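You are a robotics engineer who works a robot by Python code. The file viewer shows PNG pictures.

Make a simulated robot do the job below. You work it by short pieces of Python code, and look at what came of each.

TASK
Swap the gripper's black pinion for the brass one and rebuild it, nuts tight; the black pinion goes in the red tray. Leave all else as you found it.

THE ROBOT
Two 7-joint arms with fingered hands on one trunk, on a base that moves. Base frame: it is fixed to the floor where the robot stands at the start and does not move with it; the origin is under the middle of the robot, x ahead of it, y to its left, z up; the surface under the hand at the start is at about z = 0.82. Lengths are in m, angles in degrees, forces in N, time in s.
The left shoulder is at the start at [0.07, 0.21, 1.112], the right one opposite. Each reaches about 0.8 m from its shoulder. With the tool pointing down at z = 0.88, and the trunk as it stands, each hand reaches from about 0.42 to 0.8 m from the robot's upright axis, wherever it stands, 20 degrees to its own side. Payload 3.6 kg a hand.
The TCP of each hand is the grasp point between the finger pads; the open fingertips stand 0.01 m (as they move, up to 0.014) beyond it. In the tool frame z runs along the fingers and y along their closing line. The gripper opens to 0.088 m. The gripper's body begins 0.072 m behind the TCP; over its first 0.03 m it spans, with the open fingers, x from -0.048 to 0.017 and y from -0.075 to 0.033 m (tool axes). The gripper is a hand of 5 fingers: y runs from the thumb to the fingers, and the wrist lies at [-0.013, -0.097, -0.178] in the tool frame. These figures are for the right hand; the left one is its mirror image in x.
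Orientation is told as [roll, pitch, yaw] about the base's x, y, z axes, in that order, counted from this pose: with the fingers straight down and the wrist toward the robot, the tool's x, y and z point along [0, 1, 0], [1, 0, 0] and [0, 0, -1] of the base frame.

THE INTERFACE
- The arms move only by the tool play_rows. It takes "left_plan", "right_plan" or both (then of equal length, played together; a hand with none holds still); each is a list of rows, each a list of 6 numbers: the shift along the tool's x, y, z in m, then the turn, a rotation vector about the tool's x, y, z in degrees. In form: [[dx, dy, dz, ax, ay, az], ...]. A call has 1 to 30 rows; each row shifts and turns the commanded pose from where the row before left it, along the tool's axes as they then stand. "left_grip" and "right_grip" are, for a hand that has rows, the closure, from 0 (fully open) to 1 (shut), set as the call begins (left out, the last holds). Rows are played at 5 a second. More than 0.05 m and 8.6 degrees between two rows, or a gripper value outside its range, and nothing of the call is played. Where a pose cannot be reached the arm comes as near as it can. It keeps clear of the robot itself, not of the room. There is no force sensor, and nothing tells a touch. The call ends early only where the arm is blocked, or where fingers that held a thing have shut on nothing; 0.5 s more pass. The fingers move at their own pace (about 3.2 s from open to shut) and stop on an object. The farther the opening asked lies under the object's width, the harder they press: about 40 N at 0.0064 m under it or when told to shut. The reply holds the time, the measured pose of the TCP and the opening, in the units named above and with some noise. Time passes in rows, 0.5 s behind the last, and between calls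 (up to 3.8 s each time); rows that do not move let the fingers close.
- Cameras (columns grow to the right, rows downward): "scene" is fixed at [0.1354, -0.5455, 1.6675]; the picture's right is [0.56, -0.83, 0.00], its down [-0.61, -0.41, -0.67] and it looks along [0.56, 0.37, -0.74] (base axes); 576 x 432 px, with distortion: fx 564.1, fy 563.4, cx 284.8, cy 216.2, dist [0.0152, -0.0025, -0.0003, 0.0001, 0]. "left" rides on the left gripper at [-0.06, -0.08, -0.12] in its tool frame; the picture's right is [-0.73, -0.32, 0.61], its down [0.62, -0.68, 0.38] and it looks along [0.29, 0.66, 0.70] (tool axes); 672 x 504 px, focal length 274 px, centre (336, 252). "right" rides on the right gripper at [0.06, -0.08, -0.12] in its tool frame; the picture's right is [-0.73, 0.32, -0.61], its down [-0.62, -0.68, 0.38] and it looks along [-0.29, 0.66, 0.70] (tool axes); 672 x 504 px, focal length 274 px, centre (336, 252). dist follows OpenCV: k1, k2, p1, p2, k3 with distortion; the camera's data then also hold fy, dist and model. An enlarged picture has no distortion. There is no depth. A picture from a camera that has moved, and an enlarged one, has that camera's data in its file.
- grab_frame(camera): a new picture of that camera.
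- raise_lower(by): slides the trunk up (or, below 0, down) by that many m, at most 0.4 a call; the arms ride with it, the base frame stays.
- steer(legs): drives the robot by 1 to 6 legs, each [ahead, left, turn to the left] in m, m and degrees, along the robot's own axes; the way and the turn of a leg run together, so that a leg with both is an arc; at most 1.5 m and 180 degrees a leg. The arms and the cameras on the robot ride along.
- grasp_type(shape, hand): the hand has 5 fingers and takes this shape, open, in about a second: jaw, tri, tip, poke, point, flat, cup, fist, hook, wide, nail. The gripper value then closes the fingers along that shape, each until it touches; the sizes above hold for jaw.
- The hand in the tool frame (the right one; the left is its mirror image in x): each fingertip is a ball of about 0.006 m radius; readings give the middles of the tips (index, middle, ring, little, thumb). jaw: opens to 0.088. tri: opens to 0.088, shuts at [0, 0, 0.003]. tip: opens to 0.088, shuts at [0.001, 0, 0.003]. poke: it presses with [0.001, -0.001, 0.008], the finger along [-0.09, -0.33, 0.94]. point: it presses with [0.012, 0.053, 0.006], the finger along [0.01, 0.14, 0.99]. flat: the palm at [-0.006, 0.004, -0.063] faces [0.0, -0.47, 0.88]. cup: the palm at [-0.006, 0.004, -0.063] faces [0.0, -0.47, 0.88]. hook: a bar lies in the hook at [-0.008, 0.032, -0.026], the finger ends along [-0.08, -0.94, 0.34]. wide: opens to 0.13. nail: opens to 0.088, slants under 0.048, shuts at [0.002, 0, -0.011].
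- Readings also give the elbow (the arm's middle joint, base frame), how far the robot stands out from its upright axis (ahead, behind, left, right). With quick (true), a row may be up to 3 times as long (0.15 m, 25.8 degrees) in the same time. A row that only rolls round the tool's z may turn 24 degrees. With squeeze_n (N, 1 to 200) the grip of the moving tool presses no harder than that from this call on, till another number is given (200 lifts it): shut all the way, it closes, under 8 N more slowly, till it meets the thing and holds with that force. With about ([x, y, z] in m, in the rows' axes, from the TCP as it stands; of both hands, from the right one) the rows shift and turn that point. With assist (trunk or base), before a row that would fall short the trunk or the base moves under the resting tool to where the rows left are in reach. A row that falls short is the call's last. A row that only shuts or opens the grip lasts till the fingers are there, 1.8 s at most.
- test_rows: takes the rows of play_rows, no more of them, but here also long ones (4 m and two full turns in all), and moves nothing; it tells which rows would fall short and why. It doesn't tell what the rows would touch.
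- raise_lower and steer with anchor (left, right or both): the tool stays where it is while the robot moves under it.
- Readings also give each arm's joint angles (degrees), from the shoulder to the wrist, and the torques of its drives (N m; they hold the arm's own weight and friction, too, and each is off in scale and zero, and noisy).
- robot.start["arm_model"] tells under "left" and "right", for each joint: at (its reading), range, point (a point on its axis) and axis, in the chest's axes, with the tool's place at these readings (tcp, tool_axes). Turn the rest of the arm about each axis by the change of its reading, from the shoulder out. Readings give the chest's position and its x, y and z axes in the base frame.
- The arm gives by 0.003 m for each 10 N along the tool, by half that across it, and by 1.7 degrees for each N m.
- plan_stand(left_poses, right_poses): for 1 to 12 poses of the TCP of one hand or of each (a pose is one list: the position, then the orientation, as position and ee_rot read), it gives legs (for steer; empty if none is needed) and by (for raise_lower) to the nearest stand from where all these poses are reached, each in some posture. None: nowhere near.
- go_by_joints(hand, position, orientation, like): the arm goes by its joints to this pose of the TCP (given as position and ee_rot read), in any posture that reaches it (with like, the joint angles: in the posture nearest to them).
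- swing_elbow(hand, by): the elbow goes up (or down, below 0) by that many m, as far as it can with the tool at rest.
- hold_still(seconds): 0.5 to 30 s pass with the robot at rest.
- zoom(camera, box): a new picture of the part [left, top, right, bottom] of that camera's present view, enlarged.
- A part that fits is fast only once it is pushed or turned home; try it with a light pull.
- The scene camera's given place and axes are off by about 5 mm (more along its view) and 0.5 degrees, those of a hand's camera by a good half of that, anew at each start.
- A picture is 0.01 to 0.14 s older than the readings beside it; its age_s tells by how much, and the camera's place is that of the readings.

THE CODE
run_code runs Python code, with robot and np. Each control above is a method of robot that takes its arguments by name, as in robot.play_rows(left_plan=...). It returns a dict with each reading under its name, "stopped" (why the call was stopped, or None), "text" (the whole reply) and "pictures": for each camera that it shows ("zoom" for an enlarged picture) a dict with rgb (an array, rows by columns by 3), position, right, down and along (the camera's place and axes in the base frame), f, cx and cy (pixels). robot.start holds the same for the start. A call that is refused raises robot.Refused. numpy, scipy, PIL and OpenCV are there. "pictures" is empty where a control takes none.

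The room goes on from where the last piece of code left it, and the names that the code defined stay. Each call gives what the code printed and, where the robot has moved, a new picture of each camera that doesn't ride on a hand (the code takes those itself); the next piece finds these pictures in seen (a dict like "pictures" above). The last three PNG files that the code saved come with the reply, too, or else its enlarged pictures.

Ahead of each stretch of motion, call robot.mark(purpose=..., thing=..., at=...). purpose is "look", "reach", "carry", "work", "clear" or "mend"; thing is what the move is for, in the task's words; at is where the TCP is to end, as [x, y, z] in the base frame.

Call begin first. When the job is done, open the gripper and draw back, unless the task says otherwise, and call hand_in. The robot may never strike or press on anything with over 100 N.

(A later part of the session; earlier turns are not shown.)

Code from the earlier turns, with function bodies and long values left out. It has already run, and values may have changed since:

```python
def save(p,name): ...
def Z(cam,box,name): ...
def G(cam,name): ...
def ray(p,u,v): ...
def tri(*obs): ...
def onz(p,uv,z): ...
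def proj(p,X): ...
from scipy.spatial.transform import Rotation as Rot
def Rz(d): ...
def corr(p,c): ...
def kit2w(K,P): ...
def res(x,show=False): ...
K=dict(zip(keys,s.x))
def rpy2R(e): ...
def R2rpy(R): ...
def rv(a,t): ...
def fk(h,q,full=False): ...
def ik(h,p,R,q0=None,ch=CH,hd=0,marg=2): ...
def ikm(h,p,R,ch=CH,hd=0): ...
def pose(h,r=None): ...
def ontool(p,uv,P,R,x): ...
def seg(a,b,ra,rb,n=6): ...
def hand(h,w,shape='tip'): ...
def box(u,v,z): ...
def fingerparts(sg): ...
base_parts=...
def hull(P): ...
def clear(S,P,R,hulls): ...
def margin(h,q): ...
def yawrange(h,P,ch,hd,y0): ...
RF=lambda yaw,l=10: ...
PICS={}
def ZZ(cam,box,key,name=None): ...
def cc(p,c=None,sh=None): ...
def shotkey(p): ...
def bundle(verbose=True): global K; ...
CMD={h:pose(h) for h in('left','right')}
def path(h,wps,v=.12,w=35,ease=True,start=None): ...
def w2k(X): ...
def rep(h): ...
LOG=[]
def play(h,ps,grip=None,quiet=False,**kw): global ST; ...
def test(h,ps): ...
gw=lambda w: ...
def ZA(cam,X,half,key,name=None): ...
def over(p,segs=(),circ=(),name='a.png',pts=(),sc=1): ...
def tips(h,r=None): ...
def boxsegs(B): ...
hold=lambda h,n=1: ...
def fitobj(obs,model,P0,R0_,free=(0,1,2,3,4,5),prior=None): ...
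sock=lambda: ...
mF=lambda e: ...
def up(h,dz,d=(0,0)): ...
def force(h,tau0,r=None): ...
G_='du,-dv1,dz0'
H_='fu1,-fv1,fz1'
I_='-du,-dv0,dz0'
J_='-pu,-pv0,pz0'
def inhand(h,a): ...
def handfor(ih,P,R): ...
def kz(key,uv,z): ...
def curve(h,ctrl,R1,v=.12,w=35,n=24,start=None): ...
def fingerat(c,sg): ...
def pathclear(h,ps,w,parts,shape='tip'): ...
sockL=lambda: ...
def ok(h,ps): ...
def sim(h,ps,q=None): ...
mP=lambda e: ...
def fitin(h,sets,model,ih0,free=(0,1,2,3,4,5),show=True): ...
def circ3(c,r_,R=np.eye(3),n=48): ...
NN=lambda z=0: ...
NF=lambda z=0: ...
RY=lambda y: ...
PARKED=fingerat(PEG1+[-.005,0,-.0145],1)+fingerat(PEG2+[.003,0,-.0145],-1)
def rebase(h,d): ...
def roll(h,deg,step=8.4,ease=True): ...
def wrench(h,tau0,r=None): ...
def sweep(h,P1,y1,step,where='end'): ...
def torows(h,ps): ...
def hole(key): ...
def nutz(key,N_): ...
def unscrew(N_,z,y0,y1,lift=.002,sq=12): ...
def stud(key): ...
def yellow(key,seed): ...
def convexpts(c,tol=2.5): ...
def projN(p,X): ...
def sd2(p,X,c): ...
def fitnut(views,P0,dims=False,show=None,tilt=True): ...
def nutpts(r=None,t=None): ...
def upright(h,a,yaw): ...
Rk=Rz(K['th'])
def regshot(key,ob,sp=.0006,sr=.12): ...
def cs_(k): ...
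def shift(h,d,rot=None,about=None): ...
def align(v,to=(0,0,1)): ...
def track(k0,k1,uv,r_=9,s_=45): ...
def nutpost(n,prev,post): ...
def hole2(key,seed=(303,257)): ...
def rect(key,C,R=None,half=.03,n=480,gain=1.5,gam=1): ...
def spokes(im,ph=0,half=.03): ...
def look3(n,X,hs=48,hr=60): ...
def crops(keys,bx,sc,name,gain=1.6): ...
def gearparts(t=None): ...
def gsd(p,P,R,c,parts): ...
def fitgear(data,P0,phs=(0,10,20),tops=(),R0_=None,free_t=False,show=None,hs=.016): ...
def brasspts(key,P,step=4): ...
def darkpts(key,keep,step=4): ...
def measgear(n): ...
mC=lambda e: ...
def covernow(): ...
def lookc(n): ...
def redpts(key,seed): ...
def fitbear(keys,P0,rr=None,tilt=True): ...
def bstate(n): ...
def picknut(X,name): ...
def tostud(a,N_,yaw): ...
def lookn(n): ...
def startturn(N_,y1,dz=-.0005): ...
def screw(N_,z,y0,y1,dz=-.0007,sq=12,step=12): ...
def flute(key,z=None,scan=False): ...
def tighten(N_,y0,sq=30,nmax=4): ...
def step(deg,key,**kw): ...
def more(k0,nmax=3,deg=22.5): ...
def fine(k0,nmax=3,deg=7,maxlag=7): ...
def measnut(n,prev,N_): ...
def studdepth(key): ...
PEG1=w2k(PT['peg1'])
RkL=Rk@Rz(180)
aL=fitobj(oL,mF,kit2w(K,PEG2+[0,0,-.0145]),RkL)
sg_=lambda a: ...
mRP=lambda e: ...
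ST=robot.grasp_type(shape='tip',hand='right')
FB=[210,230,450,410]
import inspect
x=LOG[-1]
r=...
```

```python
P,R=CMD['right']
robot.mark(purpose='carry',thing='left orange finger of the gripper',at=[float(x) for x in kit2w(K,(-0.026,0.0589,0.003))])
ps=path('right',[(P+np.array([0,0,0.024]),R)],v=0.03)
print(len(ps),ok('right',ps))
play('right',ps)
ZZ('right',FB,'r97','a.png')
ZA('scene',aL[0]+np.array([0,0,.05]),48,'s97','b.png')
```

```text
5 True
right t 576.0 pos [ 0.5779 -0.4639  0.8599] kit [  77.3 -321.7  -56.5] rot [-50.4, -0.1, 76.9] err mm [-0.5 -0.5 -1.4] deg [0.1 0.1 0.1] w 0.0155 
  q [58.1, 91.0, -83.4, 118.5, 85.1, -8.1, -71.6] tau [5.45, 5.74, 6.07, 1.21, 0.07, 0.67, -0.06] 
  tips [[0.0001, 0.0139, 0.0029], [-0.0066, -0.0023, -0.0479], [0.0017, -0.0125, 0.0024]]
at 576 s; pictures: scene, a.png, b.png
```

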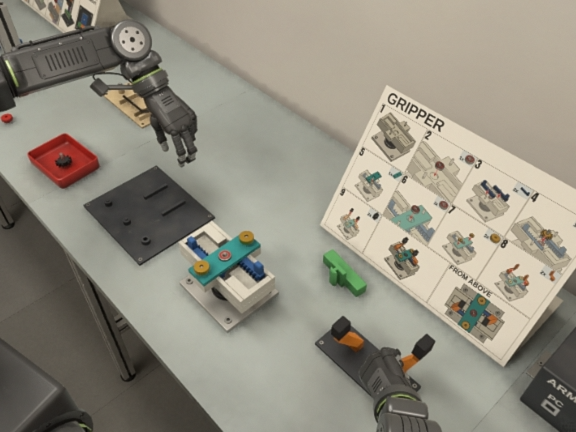

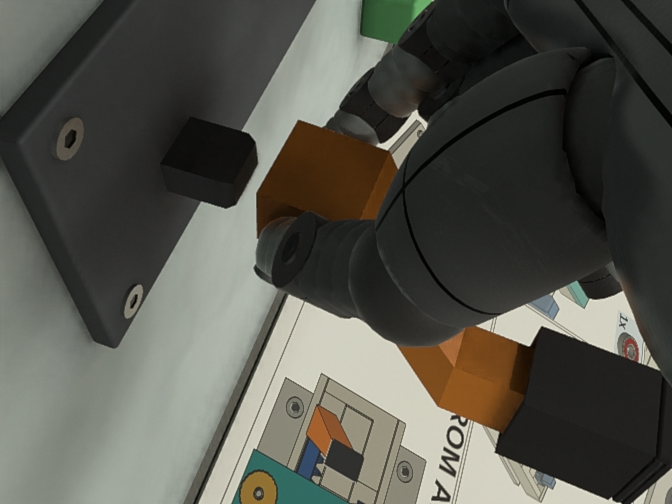

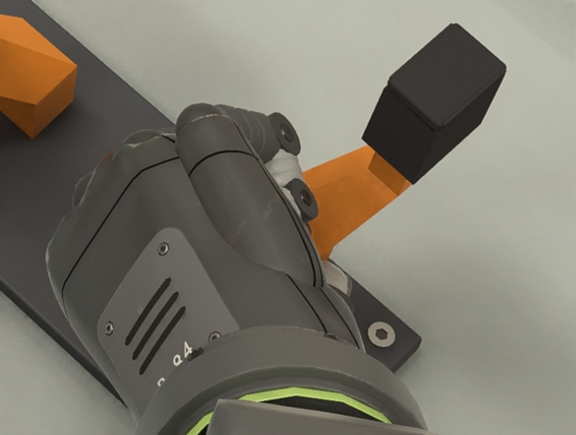

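```python
import dis
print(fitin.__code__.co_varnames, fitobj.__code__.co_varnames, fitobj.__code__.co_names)
P,R=pose('right')
a0=(aL[0]+np.array([0,0,.024]),aL[1])
for lab in ['du,-dv0,dz1','du,-dv1,dz1','-du,-dv0,dz1','-du,-dv1,dz1','du,-dv0,dz0','du,-dv1,dz0','-du,-dv0,dz0','-du,-dv1,dz0','pu,-pv0,pz0','pu,-pv1,pz0','-pu,-pv0,pz0']:
    X=a0[0]+a0[1]@mF(lab)
    print(lab,np.round(mF(lab)*1000,1),np.round(proj(PICS['s97'],X)),np.round(proj(PICS['r97'],X)))
```

```text
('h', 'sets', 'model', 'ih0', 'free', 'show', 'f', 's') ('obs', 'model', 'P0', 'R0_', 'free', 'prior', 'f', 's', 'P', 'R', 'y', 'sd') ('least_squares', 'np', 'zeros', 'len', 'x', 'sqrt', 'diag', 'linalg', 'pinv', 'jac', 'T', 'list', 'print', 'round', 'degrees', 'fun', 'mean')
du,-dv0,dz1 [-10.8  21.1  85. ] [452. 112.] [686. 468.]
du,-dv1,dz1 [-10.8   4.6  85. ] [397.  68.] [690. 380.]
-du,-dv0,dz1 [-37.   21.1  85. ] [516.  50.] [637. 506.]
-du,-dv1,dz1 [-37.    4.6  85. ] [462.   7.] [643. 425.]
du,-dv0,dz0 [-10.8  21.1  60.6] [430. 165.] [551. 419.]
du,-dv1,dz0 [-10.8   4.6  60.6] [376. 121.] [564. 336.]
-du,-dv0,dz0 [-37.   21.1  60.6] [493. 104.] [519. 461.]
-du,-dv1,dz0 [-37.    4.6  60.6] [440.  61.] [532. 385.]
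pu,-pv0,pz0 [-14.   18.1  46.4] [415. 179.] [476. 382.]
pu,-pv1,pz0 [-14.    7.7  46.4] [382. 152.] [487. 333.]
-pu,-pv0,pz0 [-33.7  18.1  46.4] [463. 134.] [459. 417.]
at 576 s; pictures: none, as the robot has not moved
```

```python
oR=[('r97',H_,391,151),('r97','fu1,-fv1,fz0',298,120),('r97','fu1,-fv0,fz0',257,194),('r97','pu,-pv0,pz0',451,365),('r97',J_,441,408),('r97',I_,495,451),('r97',G_,542,327)]
oS=[('s97','du,-dv0,dz1',437,130),('s97','du,-dv1,dz1',386,80),('s97','-du,-dv0,dz1',507,67),('s97','-du,-dv1,dz1',453,22),('s97','du,-dv0,dz0',413,185),('s97','du,-dv1,dz0',362,137),('s97','pu,-pv0,pz0',399,196),('s97','pu,-pv1,pz0',367,166)]
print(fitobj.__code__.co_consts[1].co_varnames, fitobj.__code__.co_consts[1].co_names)
try:
    a=fitobj(oR+oS,mF,*a0)
except Exception as e:
    import traceback; traceback.print_exc()
```

```text
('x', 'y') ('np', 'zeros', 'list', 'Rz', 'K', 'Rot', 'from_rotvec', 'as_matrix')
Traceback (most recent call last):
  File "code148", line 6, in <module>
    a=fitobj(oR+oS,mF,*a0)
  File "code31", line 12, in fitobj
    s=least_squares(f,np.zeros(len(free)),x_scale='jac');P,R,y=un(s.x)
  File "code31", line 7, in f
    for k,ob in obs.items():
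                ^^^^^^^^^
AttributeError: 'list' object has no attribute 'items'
at 576 s; pictures: none, as the robot has not moved
```

```python
def grp(ob):
    d={}
    for k,l,u,v in ob: d.setdefault(k,[]).append((l,u,v))
    return d
a=fitobj(grp(oR+oS),mF,*a0)
def tiltk(a,Rref):
    rv=Rot.from_matrix(a[1]@Rref.T).as_rotvec()
    return np.round(w2k(a[0])*1000,2), np.round(np.degrees(Rk.T@rv),2)
print(tiltk(a,RkL))
a_r=fitobj(grp(oR),mF,*a0); print(tiltk(a_r,RkL))
IH3=inhand('right',a); print(IH3)
print(inhand('right',a_r))
```

```text
shift mm [-1.6  0.7 -0.4] rot [ 1.5  0.6 -1.5] sd [0.5 0.4 0.2] [0.3 0.4 0.5] rms 1.9
(array([  77.75, -320.06,  -67.05]), array([ 1.59,  4.12, -1.09]))
shift mm [ 0.9  2.4 -0.8] rot [ 2.6 -1.  -1.5] sd [1.  0.7 0.2] [0.8 0.8 0.8] rms 1.6
(array([  80.32, -318.37,  -67.45]), array([ 2.63,  2.54, -1.09]))
(array([0.0078, 0.0016, 0.0071]), array([[ 0.5801,  0.0377, -0.8137],
       [ 0.0266, -0.9993, -0.0273],
       [-0.8141, -0.0058, -0.5806]]))
(array([0.0065, 0.0033, 0.0094]), array([[ 0.6021,  0.0519, -0.7968],
       [ 0.0266, -0.9986, -0.0449],
       [-0.798 ,  0.0058, -0.6026]]))
at 576 s; pictures: none, as the robot has not moved
```

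```python
PEGL=np.array([-0.0242,0.0589,-0.0071]); PEGR=np.array([0.0243,-0.0584,-0.0071])
Ph,Rh=handfor(IH3,kit2w(K,PEGL+[0,0,0.027]),RkL)
print(np.round(w2k(Ph)*1000,1),np.round(R2rpy(Rh),1))
P0,R0c=CMD['right']
ctrl=[P0+Rk@np.array([-.04,0.0,.07]),kit2w(K,(0.01,-.2,.055)),kit2w(K,(-0.02,.04,.065)),Ph]
ps=curve('right',ctrl,Rh,v=0.14,w=25)
print(len(ps),ok('right',ps))
for P,R in ps: 
    s=P+R@IH3[0]
    print(np.round(w2k(P)*1000),np.round(w2k(s)*1000))
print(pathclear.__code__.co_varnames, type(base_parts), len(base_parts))
try:
    print(pathclear('right',ps,0.016,base_parts+fingerat(PEG1,1)))
except Exception as e:
    import traceback; traceback.print_exc()
print(PARKED)
```

```text
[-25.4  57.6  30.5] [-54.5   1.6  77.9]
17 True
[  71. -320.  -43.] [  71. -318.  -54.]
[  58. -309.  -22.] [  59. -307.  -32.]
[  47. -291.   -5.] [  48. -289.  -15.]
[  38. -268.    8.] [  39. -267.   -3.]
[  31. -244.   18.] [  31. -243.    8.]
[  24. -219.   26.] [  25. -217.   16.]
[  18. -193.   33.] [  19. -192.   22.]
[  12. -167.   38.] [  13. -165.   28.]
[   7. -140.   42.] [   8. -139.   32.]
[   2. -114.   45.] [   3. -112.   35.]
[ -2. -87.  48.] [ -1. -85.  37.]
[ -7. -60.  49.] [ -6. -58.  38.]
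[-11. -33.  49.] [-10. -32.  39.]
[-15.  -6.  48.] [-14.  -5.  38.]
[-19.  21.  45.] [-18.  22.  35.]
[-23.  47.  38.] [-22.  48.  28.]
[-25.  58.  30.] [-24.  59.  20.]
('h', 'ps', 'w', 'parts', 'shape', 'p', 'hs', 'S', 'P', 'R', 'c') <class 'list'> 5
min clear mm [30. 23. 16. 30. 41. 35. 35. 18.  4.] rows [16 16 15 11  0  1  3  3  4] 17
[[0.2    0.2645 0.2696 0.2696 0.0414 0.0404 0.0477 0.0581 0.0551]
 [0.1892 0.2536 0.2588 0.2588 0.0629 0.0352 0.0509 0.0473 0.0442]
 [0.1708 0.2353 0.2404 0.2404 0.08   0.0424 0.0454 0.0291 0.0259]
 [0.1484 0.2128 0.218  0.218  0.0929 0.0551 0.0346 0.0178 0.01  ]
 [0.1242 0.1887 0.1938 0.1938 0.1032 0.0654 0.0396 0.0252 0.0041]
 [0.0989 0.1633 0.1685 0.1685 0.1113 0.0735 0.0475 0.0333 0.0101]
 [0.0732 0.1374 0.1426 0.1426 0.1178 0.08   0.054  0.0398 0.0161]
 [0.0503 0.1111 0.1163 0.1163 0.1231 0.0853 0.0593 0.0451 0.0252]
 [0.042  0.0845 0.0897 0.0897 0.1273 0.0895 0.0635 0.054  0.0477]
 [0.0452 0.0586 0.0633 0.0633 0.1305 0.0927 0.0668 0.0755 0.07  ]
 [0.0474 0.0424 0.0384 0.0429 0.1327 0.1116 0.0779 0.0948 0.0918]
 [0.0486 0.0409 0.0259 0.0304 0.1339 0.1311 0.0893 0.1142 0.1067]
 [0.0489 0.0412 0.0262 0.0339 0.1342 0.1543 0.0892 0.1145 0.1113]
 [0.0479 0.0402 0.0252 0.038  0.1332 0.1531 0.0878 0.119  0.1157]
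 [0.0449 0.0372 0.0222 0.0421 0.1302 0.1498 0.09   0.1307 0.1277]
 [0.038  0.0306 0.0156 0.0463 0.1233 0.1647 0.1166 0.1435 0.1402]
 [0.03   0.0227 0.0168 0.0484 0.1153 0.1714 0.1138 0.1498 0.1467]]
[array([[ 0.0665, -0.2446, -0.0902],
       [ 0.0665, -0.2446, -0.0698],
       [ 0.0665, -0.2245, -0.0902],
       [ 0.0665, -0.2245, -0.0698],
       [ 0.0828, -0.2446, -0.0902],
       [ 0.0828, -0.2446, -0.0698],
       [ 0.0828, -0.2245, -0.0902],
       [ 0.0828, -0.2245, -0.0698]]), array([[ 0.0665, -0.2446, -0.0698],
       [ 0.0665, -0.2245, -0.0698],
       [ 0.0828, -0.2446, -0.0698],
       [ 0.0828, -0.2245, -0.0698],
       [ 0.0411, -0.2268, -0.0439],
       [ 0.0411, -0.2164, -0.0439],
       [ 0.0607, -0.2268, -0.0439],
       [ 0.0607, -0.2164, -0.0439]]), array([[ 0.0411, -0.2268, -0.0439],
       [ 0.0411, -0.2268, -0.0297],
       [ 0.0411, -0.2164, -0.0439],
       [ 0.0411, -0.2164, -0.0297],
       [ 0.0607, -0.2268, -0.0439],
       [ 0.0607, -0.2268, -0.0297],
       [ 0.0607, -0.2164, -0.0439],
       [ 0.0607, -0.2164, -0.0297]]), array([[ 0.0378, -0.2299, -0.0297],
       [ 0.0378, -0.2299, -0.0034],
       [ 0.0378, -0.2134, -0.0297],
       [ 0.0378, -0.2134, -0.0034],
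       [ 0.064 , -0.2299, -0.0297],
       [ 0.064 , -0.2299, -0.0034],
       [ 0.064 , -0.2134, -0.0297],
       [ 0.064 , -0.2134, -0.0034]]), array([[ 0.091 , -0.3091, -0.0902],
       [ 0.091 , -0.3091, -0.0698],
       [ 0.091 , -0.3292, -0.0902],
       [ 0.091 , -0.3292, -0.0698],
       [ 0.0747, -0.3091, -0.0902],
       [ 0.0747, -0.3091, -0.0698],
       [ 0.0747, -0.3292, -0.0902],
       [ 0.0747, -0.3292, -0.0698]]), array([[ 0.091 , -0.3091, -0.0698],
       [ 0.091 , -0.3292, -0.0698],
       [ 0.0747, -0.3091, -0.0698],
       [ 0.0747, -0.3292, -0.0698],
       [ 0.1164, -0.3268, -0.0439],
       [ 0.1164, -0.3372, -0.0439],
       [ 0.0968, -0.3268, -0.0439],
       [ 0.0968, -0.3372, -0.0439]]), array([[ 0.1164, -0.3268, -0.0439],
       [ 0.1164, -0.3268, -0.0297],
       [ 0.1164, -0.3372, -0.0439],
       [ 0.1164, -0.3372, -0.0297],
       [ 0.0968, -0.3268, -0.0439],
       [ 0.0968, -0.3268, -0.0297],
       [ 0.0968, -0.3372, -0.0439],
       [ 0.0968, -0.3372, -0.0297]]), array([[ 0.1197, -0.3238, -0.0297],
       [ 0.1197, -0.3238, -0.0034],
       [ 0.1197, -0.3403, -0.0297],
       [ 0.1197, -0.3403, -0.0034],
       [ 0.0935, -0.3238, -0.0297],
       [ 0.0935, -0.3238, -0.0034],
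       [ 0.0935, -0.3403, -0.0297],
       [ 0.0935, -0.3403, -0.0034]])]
at 576 s; pictures: scene
```

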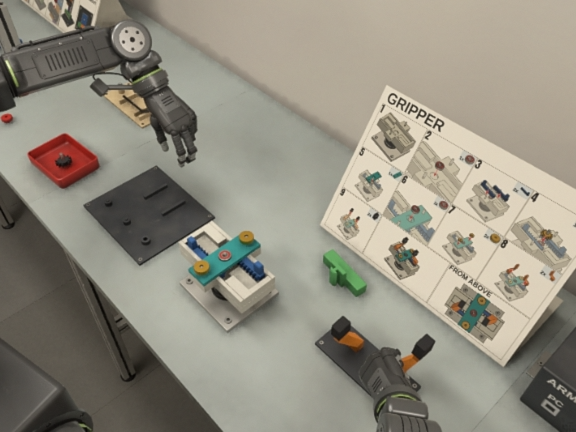

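```python
ctrl=[P0+Rk@np.array([-.06,-0.01,.075]),kit2w(K,(-0.015,-.22,.055)),kit2w(K,(-0.024,.045,.065)),Ph]
ps=curve('right',ctrl,Rh,v=0.14,w=25)
print(len(ps),ok('right',ps))
for P,R in ps: 
    s=P+R@IH3[0]
    print(np.round(w2k(P)*1000),np.round(w2k(s)*1000))
c=pathclear('right',ps,0.016,base_parts+fingerat(PEG1,1))
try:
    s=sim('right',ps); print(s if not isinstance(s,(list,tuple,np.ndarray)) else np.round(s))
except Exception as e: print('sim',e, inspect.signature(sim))
```

```text
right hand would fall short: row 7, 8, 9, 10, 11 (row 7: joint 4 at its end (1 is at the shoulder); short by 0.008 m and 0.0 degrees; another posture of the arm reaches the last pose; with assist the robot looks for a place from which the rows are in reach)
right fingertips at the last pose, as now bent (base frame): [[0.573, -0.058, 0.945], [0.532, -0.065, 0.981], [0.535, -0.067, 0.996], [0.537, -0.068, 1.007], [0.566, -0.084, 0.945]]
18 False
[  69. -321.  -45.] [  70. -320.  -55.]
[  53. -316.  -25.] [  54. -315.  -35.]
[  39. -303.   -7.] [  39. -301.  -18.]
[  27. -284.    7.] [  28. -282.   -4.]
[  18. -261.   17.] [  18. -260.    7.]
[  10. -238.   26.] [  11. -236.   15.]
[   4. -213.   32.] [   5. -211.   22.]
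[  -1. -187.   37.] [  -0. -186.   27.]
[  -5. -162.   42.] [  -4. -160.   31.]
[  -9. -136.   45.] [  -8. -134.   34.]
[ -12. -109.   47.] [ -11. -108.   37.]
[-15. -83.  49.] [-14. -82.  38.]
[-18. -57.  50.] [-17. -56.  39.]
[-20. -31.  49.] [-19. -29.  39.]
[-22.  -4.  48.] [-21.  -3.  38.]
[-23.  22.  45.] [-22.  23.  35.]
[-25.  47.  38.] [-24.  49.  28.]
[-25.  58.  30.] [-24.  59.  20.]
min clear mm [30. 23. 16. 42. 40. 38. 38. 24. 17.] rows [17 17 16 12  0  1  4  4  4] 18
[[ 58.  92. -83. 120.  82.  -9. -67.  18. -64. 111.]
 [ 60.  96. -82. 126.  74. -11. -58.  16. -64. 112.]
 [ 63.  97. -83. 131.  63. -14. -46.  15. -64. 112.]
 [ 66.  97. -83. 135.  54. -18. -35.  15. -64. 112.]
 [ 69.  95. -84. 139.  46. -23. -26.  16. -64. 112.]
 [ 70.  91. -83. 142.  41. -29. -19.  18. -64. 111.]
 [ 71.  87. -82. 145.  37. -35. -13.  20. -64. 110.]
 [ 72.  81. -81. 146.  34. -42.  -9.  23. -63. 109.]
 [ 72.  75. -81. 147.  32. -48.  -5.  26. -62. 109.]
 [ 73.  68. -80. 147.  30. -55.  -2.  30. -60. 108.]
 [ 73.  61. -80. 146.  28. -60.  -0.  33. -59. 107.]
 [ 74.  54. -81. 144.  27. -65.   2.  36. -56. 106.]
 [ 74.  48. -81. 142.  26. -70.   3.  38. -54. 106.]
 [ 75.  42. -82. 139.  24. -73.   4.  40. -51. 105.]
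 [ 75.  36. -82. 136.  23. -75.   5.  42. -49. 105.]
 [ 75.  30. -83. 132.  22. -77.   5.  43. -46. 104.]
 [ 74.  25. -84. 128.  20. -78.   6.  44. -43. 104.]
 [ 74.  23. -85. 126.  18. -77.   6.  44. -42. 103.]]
at 576 s; pictures: scene
```

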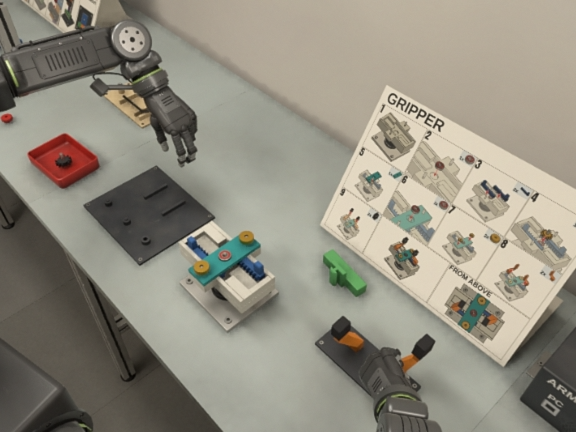

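```python
cands={}
for nm,c1,c2,c3 in [('a',(-.045,-.01,.095),(0.015,-.21,.06),(-0.015,.04,.06)),('b',(-.05,-.015,.09),(0.02,-.21,.06),(-0.015,.04,.06))]:
    ctrl=[P0+Rk@np.array(c1),kit2w(K,c2),kit2w(K,c3),Ph]
    ps=curve('right',ctrl,Rh,v=0.14,w=25);cands[nm]=ps
    print(nm,len(ps),ok('right',ps))
    c=pathclear('right',ps,0.016,base_parts+fingerat(PEG1,1))
    print([tuple(np.round(w2k(P)*1000).astype(int).tolist()) for P,R in ps])
```

```text
a 18 True
min clear mm [30. 23. 15. 29. 42. 40. 47. 29.  9.] rows [17 17 16 12  0  1  4  3  4] 18
[(72, -321, -43), (60, -316, -20), (50, -303, 0), (41, -284, 15), (33, -261, 26), (27, -236, 34), (22, -211, 39), (17, -186, 44), (12, -160, 47), (8, -134, 49), (3, -108, 50), (-1, -82, 51), (-5, -56, 50), (-9, -30, 49), (-13, -4, 47), (-17, 22, 44), (-22, 47, 37), (-25, 58, 30)]
b 18 True
min clear mm [30. 23. 15. 28. 41. 41. 45. 29.  8.] rows [17 17 16 12  0  1  4  3  4] 18
[(71, -322, -44), (59, -318, -21), (48, -304, -1), (39, -284, 14), (32, -261, 24), (26, -237, 32), (21, -211, 38), (17, -186, 42), (12, -160, 46), (8, -134, 48), (4, -108, 49), (0, -82, 50), (-4, -56, 50), (-8, -30, 49), (-12, -4, 47), (-17, 22, 44), (-22, 47, 37), (-25, 58, 30)]
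at 576 s; pictures: scene
```

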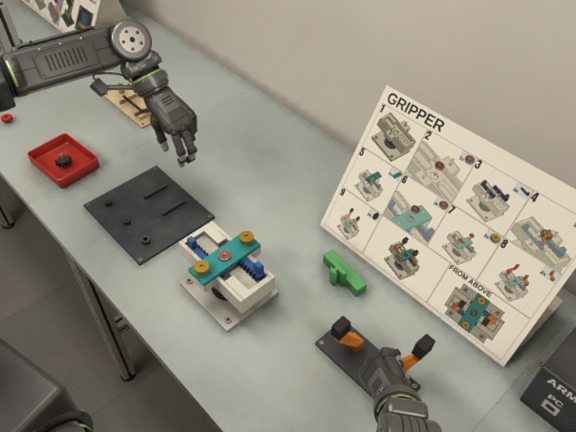

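```python
ps=cands['a']
c=pathclear('right',ps,0.016,base_parts+PARKED[:4])
if c.min()>0.012:
    play('right',ps)
    ZZ('right',FB,'r98','a.png')
    ZA('scene',kit2w(K,(-0.012,0.05,0.045)),60,'s98','b.png')
    ZA('left',kit2w(K,(0,0,0)),100,'l98','c.png')
```

```text
min clear mm [30. 23. 15. 29. 42. 43. 58. 37. 21.] rows [17 17 16 12  0  0  0  3  4] 18
right t 580.3 pos [ 0.568  -0.0701  0.9487] kit [-24.8  58.8  32.3] rot [-54.4, 1.6, 78.0] err mm [0.8 1.1 1.9] deg [-0.   0.1  0.1] w 0.0156 
  q [77.3, 23.1, -87.5, 126.6, 19.8, -77.2, 9.0] tau [11.41, -0.93, 5.79, 1.41, -0.66, 0.29, 0.02] 
  tips [[0.0001, 0.0139, 0.0029], [-0.0066, -0.0023, -0.0479], [-0.0011, -0.0128, 0.0021]]
at 580 s; pictures: scene, a.png, b.png, c.png
```

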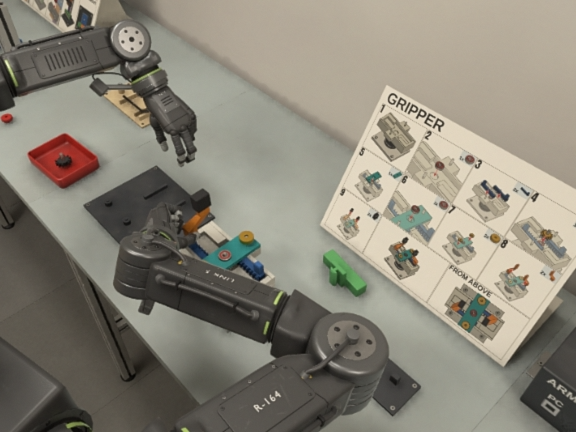

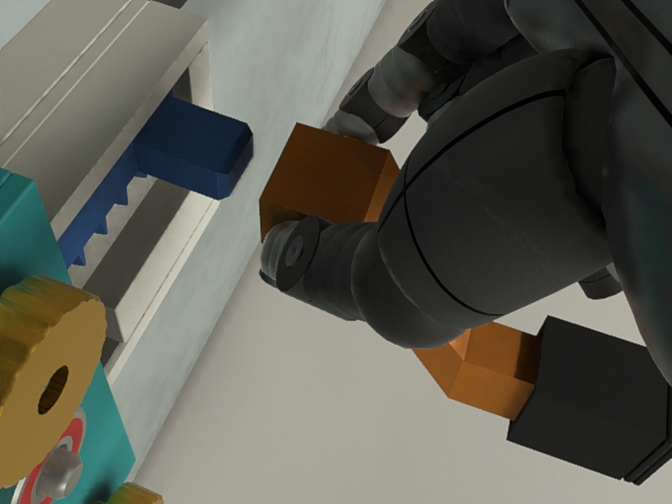

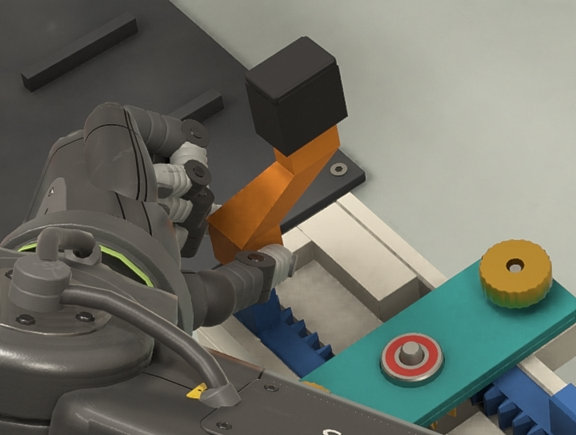

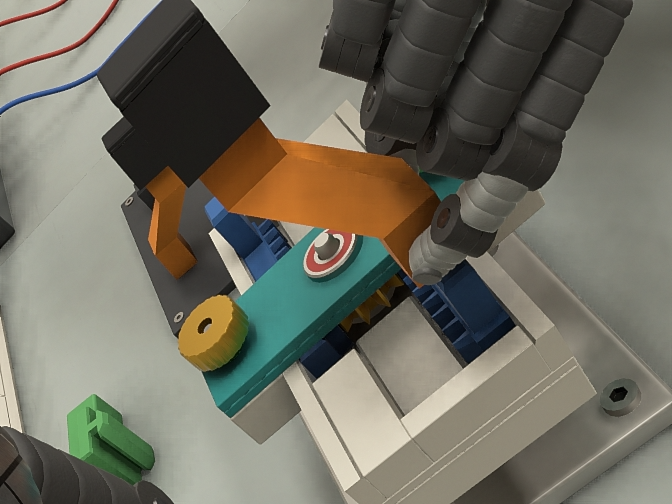

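```python
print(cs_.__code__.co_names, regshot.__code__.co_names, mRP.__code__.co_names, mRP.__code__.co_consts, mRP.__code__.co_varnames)
dis.dis(cs_)
dis.dis(mRP)
```

```text
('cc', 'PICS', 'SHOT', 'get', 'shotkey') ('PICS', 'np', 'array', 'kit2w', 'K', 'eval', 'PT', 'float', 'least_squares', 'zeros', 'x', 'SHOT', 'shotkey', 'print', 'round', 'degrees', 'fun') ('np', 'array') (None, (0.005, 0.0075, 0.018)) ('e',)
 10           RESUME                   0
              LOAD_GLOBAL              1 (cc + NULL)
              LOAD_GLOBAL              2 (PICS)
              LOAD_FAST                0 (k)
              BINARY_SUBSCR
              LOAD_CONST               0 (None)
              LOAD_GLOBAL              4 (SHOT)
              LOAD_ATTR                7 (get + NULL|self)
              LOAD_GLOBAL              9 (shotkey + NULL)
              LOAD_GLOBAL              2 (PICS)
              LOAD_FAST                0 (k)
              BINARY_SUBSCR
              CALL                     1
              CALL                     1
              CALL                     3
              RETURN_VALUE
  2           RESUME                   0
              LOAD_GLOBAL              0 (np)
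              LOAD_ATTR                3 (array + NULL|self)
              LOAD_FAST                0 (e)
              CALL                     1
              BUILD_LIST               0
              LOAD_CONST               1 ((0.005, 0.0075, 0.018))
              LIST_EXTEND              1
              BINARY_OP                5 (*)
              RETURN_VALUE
at 580 s; pictures: none, as the robot has not moved
```

```python
from PIL import Image
def big(key,box,sc,name,gain=1.4):
    im=PICS[key]['rgb'][box[1]:box[3],box[0]:box[2]].astype(float)
    im=255*(np.clip(im/255,0,1)**(1/gain))
    I=Image.fromarray(im.astype(np.uint8)).resize((int((box[2]-box[0])*sc),int((box[3]-box[1])*sc)),Image.BICUBIC)
    I.save(name)
big('r98',[110,70,410,250],4,'a.png')
big('s98',[190,20,370,290],4,'b.png')
big('l98',[200,90,520,370],3,'c.png')
```

```text
at 580 s; pictures: a.png, b.png, c.png
```

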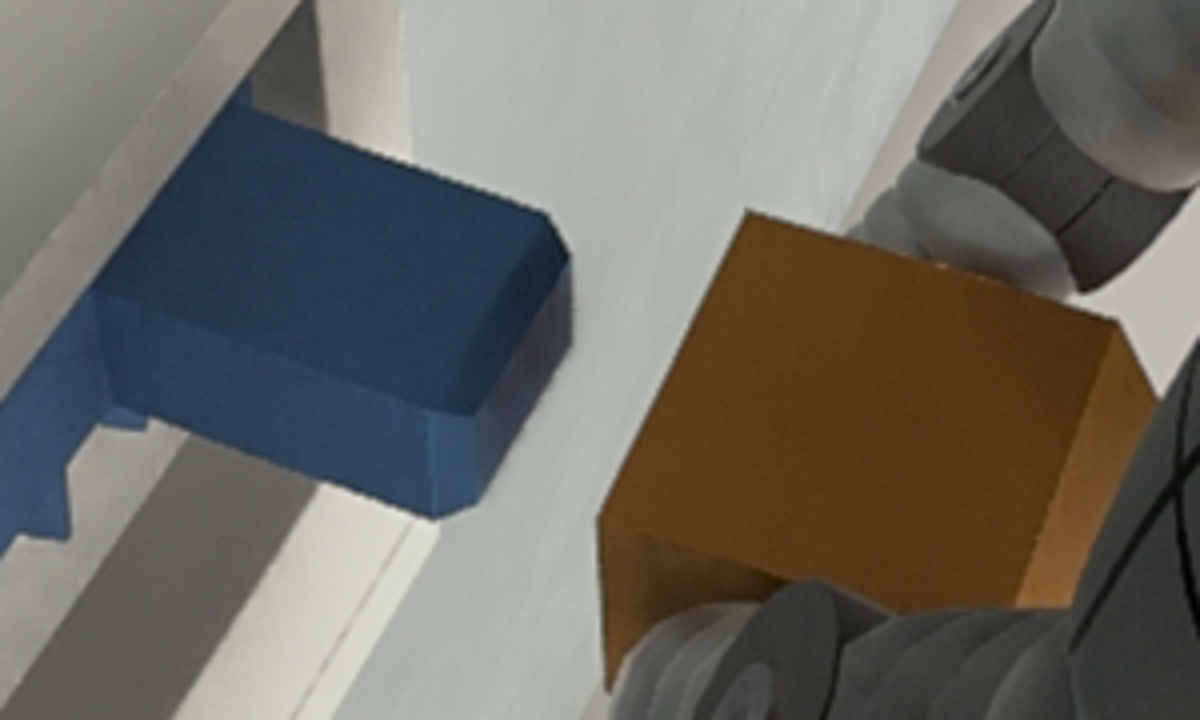

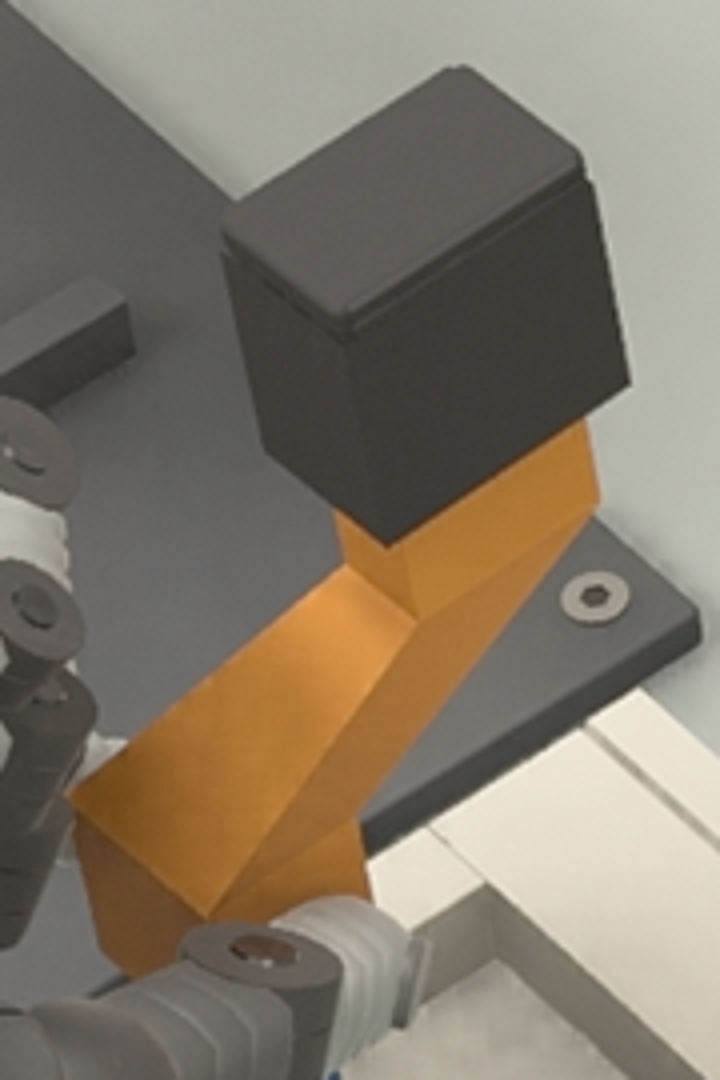

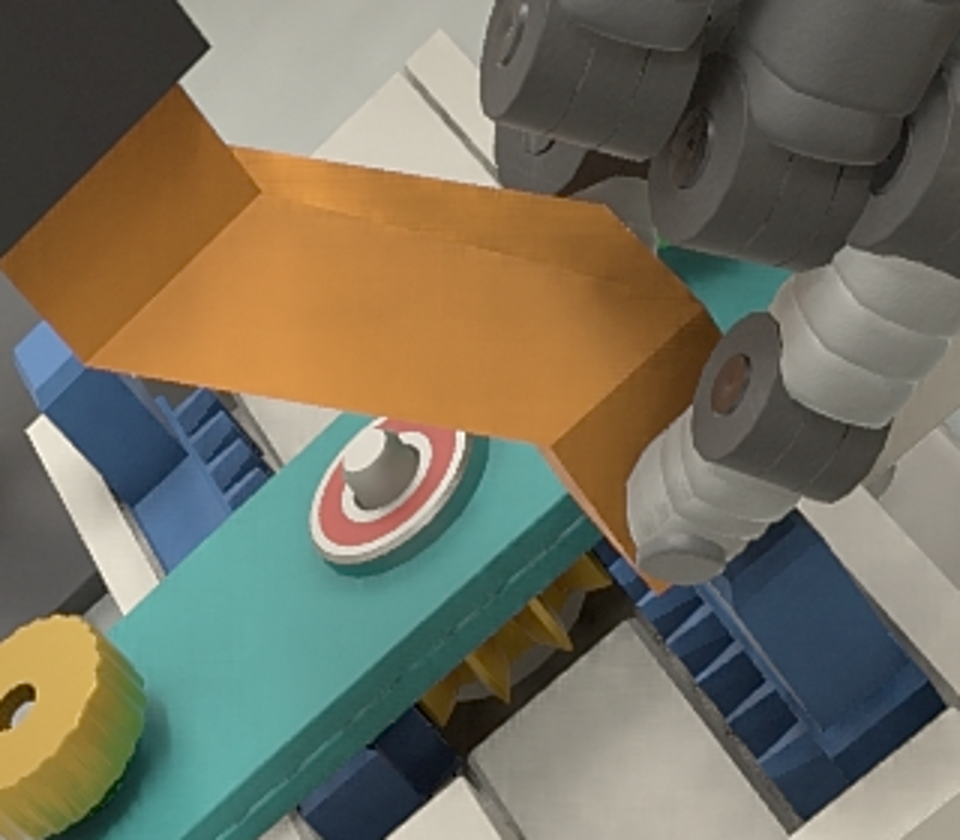

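```python
regshot('l98',[('0,0,hs',321,240.3),('n,0,hn',205,326),('-bu,bv,bz',619,396),('-hu,-hv,hz',347,100),('-hu,hv,hz',556,328)])
regshot('s98',[('0,0,hs',411,348),('n,0,hn',515,263),('hu,hv,hz',350,192)])
oR=[('r98',H_,389.2,150.5),('r98','fu1,-fv1,fz0',296.7,122.5),('r98','fu1,-fv0,fz0',259.5,200),('r98','pu,-pv0,pz0',464,361),('r98',J_,447,397),('r98',I_,507,439),('r98',G_,547,316)]
oS=[('s98','du,-dv0,dz0',287,157),('s98','-du,-dv0,dz0',347.7,116),('s98','du,-dv1,dz0',256,131.7),('s98','pu,-pv0,pz0',293.7,175.2),('s98','-pu,-pv0,pz0',340,145.5),('s98','pu,-pv1,pz0',276.2,161.2),('s98','fu1,-fv1,fz1',207,219),('s98','fu1,-fv0,fz1',241.7,249.2),('s98','fu0,-fv0,fz1',280,225),('s98','fu1,-fv1,fz0',215.2,258)]
oL=[('l98','pu,-pv1,pz0',287,153.3),('l98','-pu,-pv1,pz0',228.7,212),('l98','fu1,-fv0,fz1',401.7,158),('l98','fu1,-fv1,fz1',434.3,192),('l98','fu0,-fv1,fz1',383.3,239),('l98','fu0,-fv1,fz0',420,288.3),('l98','du,-dv1,dz0',270.3,105.3)]
pR=[('r98',(-1,1,1),246.5,123.2),('r98',(-1,-1,1),217,172.2),('r98',(1,-1,1),218.5,200),('r98',(-1,-1,0),133.7,142.5),('r98',(-1,1,0),168.7,95),('r98',(1,-1,0),137.5,170.5)]
pL=[('l98',(1,1,0),471.7,333.7),('l98',(-1,1,0),502.7,309),('l98',(1,1,1),443,290),('l98',(-1,1,1),474,268)]
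a0=(kit2w(K,PEGL+[0,0,.029]),RkL)
for nm,o in [('all',oR+oS+oL),('R',oR),('S+L',oS+oL),('R+L',oR+oL)]:
    a=fitobj(grp(o),mF,*a0); print(nm,tiltk(a,RkL))
for nm,o in [('R+L',pR+pL),('R',pR)]:
    b=fitobj(grp(o),mRP,kit2w(K,PEGL),Rk,free=(0,1,2)); print('peg',nm,tiltk(b,Rk))
b=fitobj(grp(pL),mRP,kit2w(K,PEGL),Rk,free=(0,1)); print('peg L',tiltk(b,Rk))
```

```text
l98 shot [-0.  -0.4 -0.3] [ 0.08  0.03 -0.07] res [ 1.   1.1 -1.   0.   0.8 -0.2 -0.5 -0.4 -0.3 -1. ]
s98 shot [ 0.   0.1 -0. ] [-0.02 -0.    0.01] res [ 0.5 -0.4  0.3  1.1 -0.8 -0.7]
shift mm [ 1.   1.5 -0. ] rot [-2.5 -0.8  1.8] sd [0.2 0.2 0.1] [0.4 0.3 0.5] rms 1.9
all (array([-23.19,  60.37,  21.85]), array([-2.47, -0.82,  1.82]))
shift mm [2.1 2.4 0.2] rot [-2.8 -0.5  1.7] sd [1.1 0.7 0.2] [0.7 0.8 0.8] rms 0.5
R (array([-22.05,  61.33,  22.11]), array([-2.84, -0.53,  1.73]))
shift mm [ 1.1  0.6 -0.5] rot [-2.7 -0.9  1.2] sd [0.2 0.3 0.1] [0.5 0.3 0.6] rms 0.9
S+L (array([-23.07,  59.51,  21.43]), array([-2.68, -0.85,  1.2 ]))
shift mm [1.1 1.7 0.3] rot [-2.9 -0.6  2. ] sd [0.2 0.3 0.1] [0.4 0.3 0.6] rms 1.1
R+L (array([-23.11,  60.62,  22.2 ]), array([-2.87, -0.56,  1.98]))
shift mm [-0.7  1.3  1. ] rot [0. 0. 0.] sd [0.2 0.2 0.1] [0. 0. 0.] rms 2.4
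peg R+L (array([-24.9 ,  60.24,  -6.15]), array([0., 0., 0.]))
shift mm [-0.5  1.8  0.6] rot [0. 0. 0.] sd [1.5 1.  0.6] [0. 0. 0.] rms 2.0
peg R (array([-24.72,  60.65,  -6.5 ]), array([0., 0., 0.]))
shift mm [-0.3 -0.8  0. ] rot [0. 0. 0.] sd [0.2 0.3 0. ] [0. 0. 0.] rms 1.6
peg L (array([-24.51,  58.06,  -7.1 ]), array([0., 0., 0.]))
at 580 s; pictures: none, as the robot has not moved
```

```python
a=fitobj(grp(oR+oS+oL),mF,*a0)
IH4=inhand('right',a)
tgt=np.array([-0.0245,0.0599,0.0145])
Ph,Rh=handfor(IH4,kit2w(K,tgt),RkL)
print(np.round(w2k(Ph)*1000,1),np.round(R2rpy(Rh),1))
ps=path('right',[(Ph,Rh)],v=0.02,w=8)
print(len(ps),ok('right',ps))
play('right',ps)
ZZ('right',FB,'r99','a.png')
ZA('scene',kit2w(K,(-0.012,0.05,0.045)),60,'s99','b.png')
ZA('left',kit2w(K,(0,0,0)),100,'l99','c.png')
```

```text
shift mm [ 1.   1.5 -0. ] rot [-2.5 -0.8  1.8] sd [0.2 0.2 0.1] [0.4 0.3 0.5] rms 1.9
[-26.1  57.9  24.9] [-53.6  -0.9  76.2]
2 True
right t 581.2 pos [ 0.5677 -0.0687  0.9413] kit [-25.5  60.1  24.9] rot [-53.7, -0.9, 76.4] err mm [1.1 2.  0. ] deg [ 0.  -0.1  0.2] w 0.0156 
  q [75.3, 22.9, -87.6, 126.5, 16.8, -77.5, 11.6] tau [10.69, -0.81, 5.76, 1.37, -0.61, 0.24, -0.02] 
  tips [[0.0001, 0.0139, 0.0029], [-0.0066, -0.0023, -0.0479], [-0.0002, -0.0131, 0.0017]]
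at 581 s; pictures: scene, a.png, b.png, c.png
```

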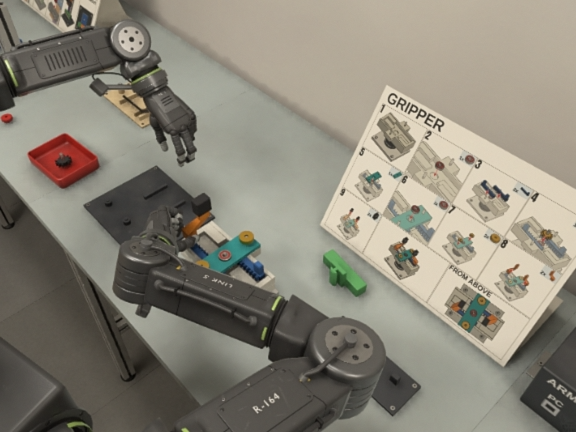

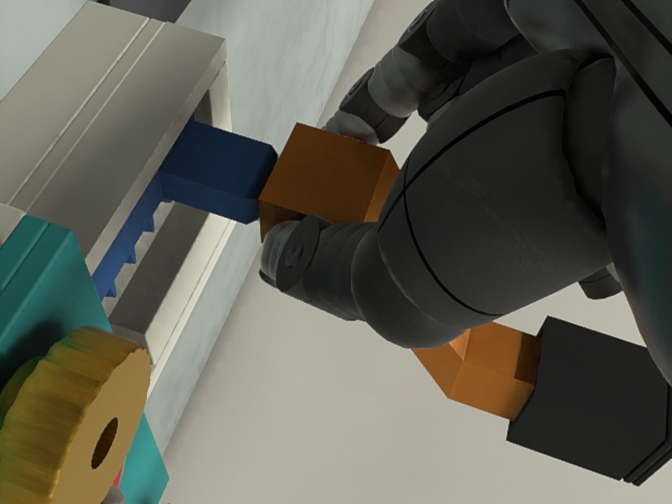

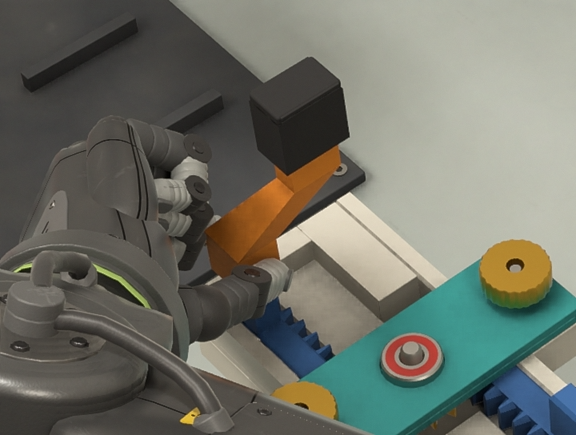

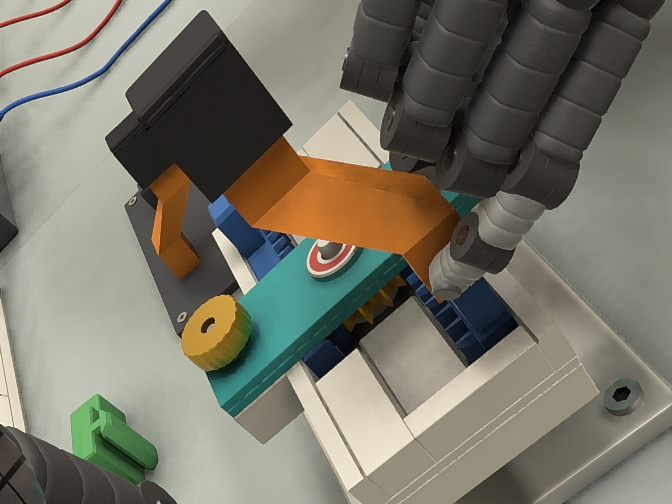

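```python
tau0=np.array(ST['right_joint torques']) if 'right_joint torques' in ST else np.array(LOG[-1][2]['right_joint torques'])
P,R=CMD['right']
ps=[(P+Rk@np.array([-.0005,-.002,-.0003]),R),(P+Rk@np.array([-.0005,-.002,-.0012]),R)]
play('right',ps)
ZZ('right',FB,'r100','a.png')
ZA('left',kit2w(K,(-0.024,0.059,0.01)),40,'l100','c.png')
print(force('right',tau0))
```

```text
right t 582.8 pos [ 0.5657 -0.0716  0.9404] kit [-26.7  56.8  24. ] rot [-53.7, -0.9, 76.4] err mm [0.  0.9 0.3] deg [ 0.  -0.1  0.2] w 0.0156 
  q [75.1, 23.6, -87.6, 127.3, 16.6, -77.4, 11.5] tau [10.98, -0.24, 5.73, 1.5, -0.6, 0.14, 0.05] 
  tips [[0.0001, 0.0139, 0.0029], [-0.0066, -0.0023, -0.0479], [-0.0002, -0.0131, 0.0017]]  
[-0.3116 -0.9664  0.3637]
at 583 s; pictures: scene, a.png, c.png
```

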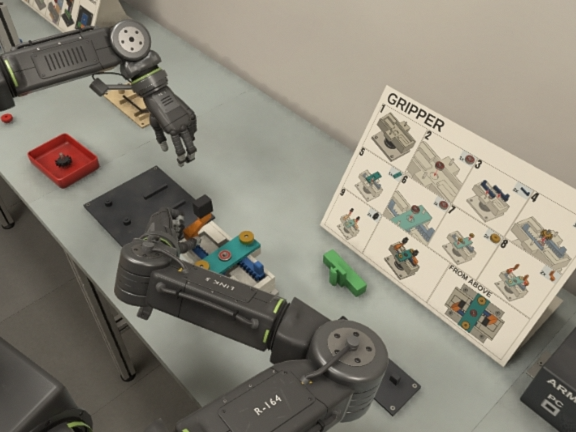

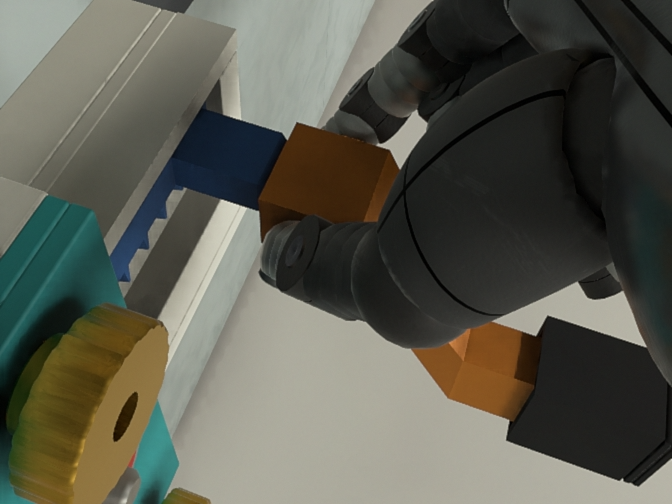

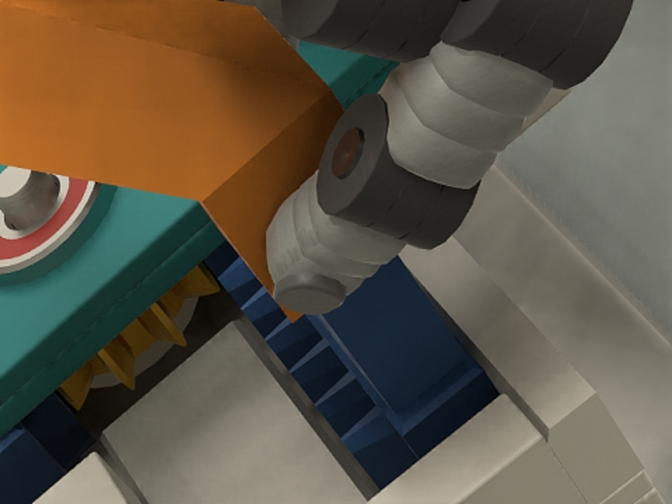

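```python
P,R=CMD['right']
ps=[(P+Rk@np.array([.0004,.0008,-z]),R) for z in (.001,.003,.005,.008)]
play('right',ps)
ZZ('right',FB,'r101','a.png')
ZA('left',kit2w(K,(-0.024,0.059,0.01)),40,'l101','c.png')
print(force('right',tau0))
```

```text
right t 584.0 pos [ 0.5664 -0.0716  0.932 ] kit [-26.   56.9  15.6] rot [-53.7, -0.9, 76.4] err mm [ 0.2  0.2 -0.1] deg [ 0.  -0.1  0.2] w 0.0156 
  q [74.1, 23.5, -88.4, 126.7, 15.2, -76.9, 11.8] tau [10.85, -0.63, 5.8, 1.32, -0.52, 0.31, 0.0] 
  tips [[0.0001, 0.0139, 0.0029], [-0.0066, -0.0023, -0.0479], [-0.0002, -0.0131, 0.0017]]  
[-0.0149  0.2879 -0.2844]
at 584 s; pictures: scene, a.png, c.png
```

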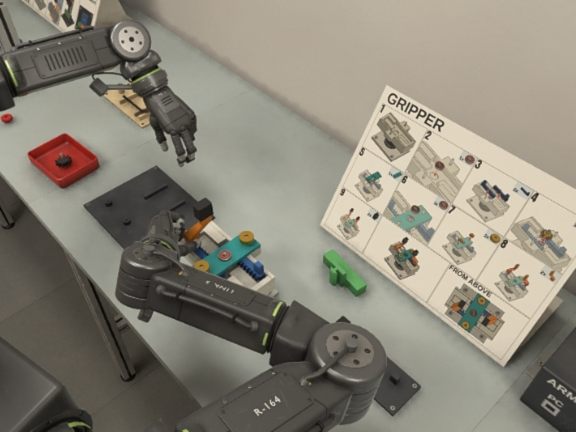

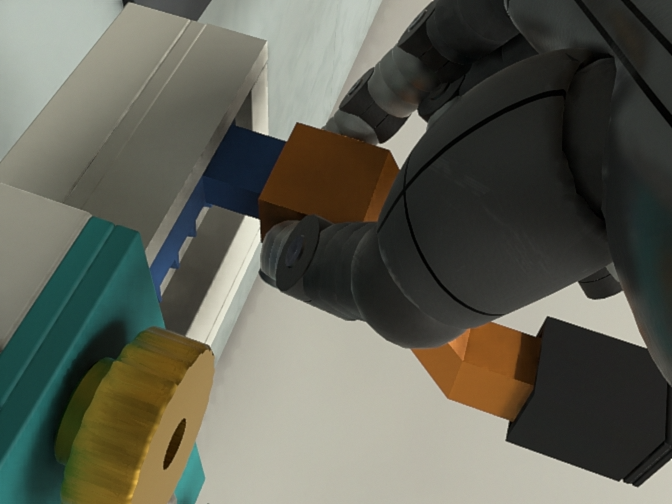

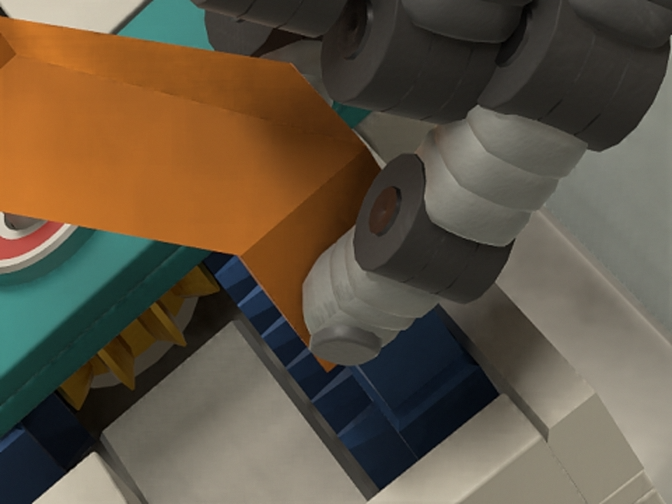

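```python
P,R=CMD['right']
robot.mark(purpose='work',thing='left orange finger of the gripper',at=[float(x) for x in P+np.array([0,0,-.0125])])
ps=[(P+Rk@np.array([0,0,-z]),R) for z in (.003,.006,.009,.011,.0125)]
play('right',ps)
ZZ('right',FB,'r102','a.png')
ZA('left',kit2w(K,(-0.024,0.059,0.01)),40,'l102','c.png')
print(force('right',tau0))
```

```text
right t 585.4 pos [ 0.5656 -0.0715  0.9204] kit [-26.8  56.9   4. ] rot [-53.7, -0.9, 76.4] err mm [-0.6  0.3  0.8] deg [ 0.  -0.1  0.2] w 0.0156 
  q [72.8, 23.7, -89.4, 126.3, 13.2, -76.2, 12.1] tau [10.43, -0.22, 5.48, 1.76, -0.67, 0.28, 0.04] 
  tips [[0.0001, 0.0139, 0.0029], [-0.0066, -0.0023, -0.0479], [-0.0002, -0.0131, 0.0017]]  
[-0.4988 -0.3433  0.2316]
at 585 s; pictures: scene, a.png, c.png
```

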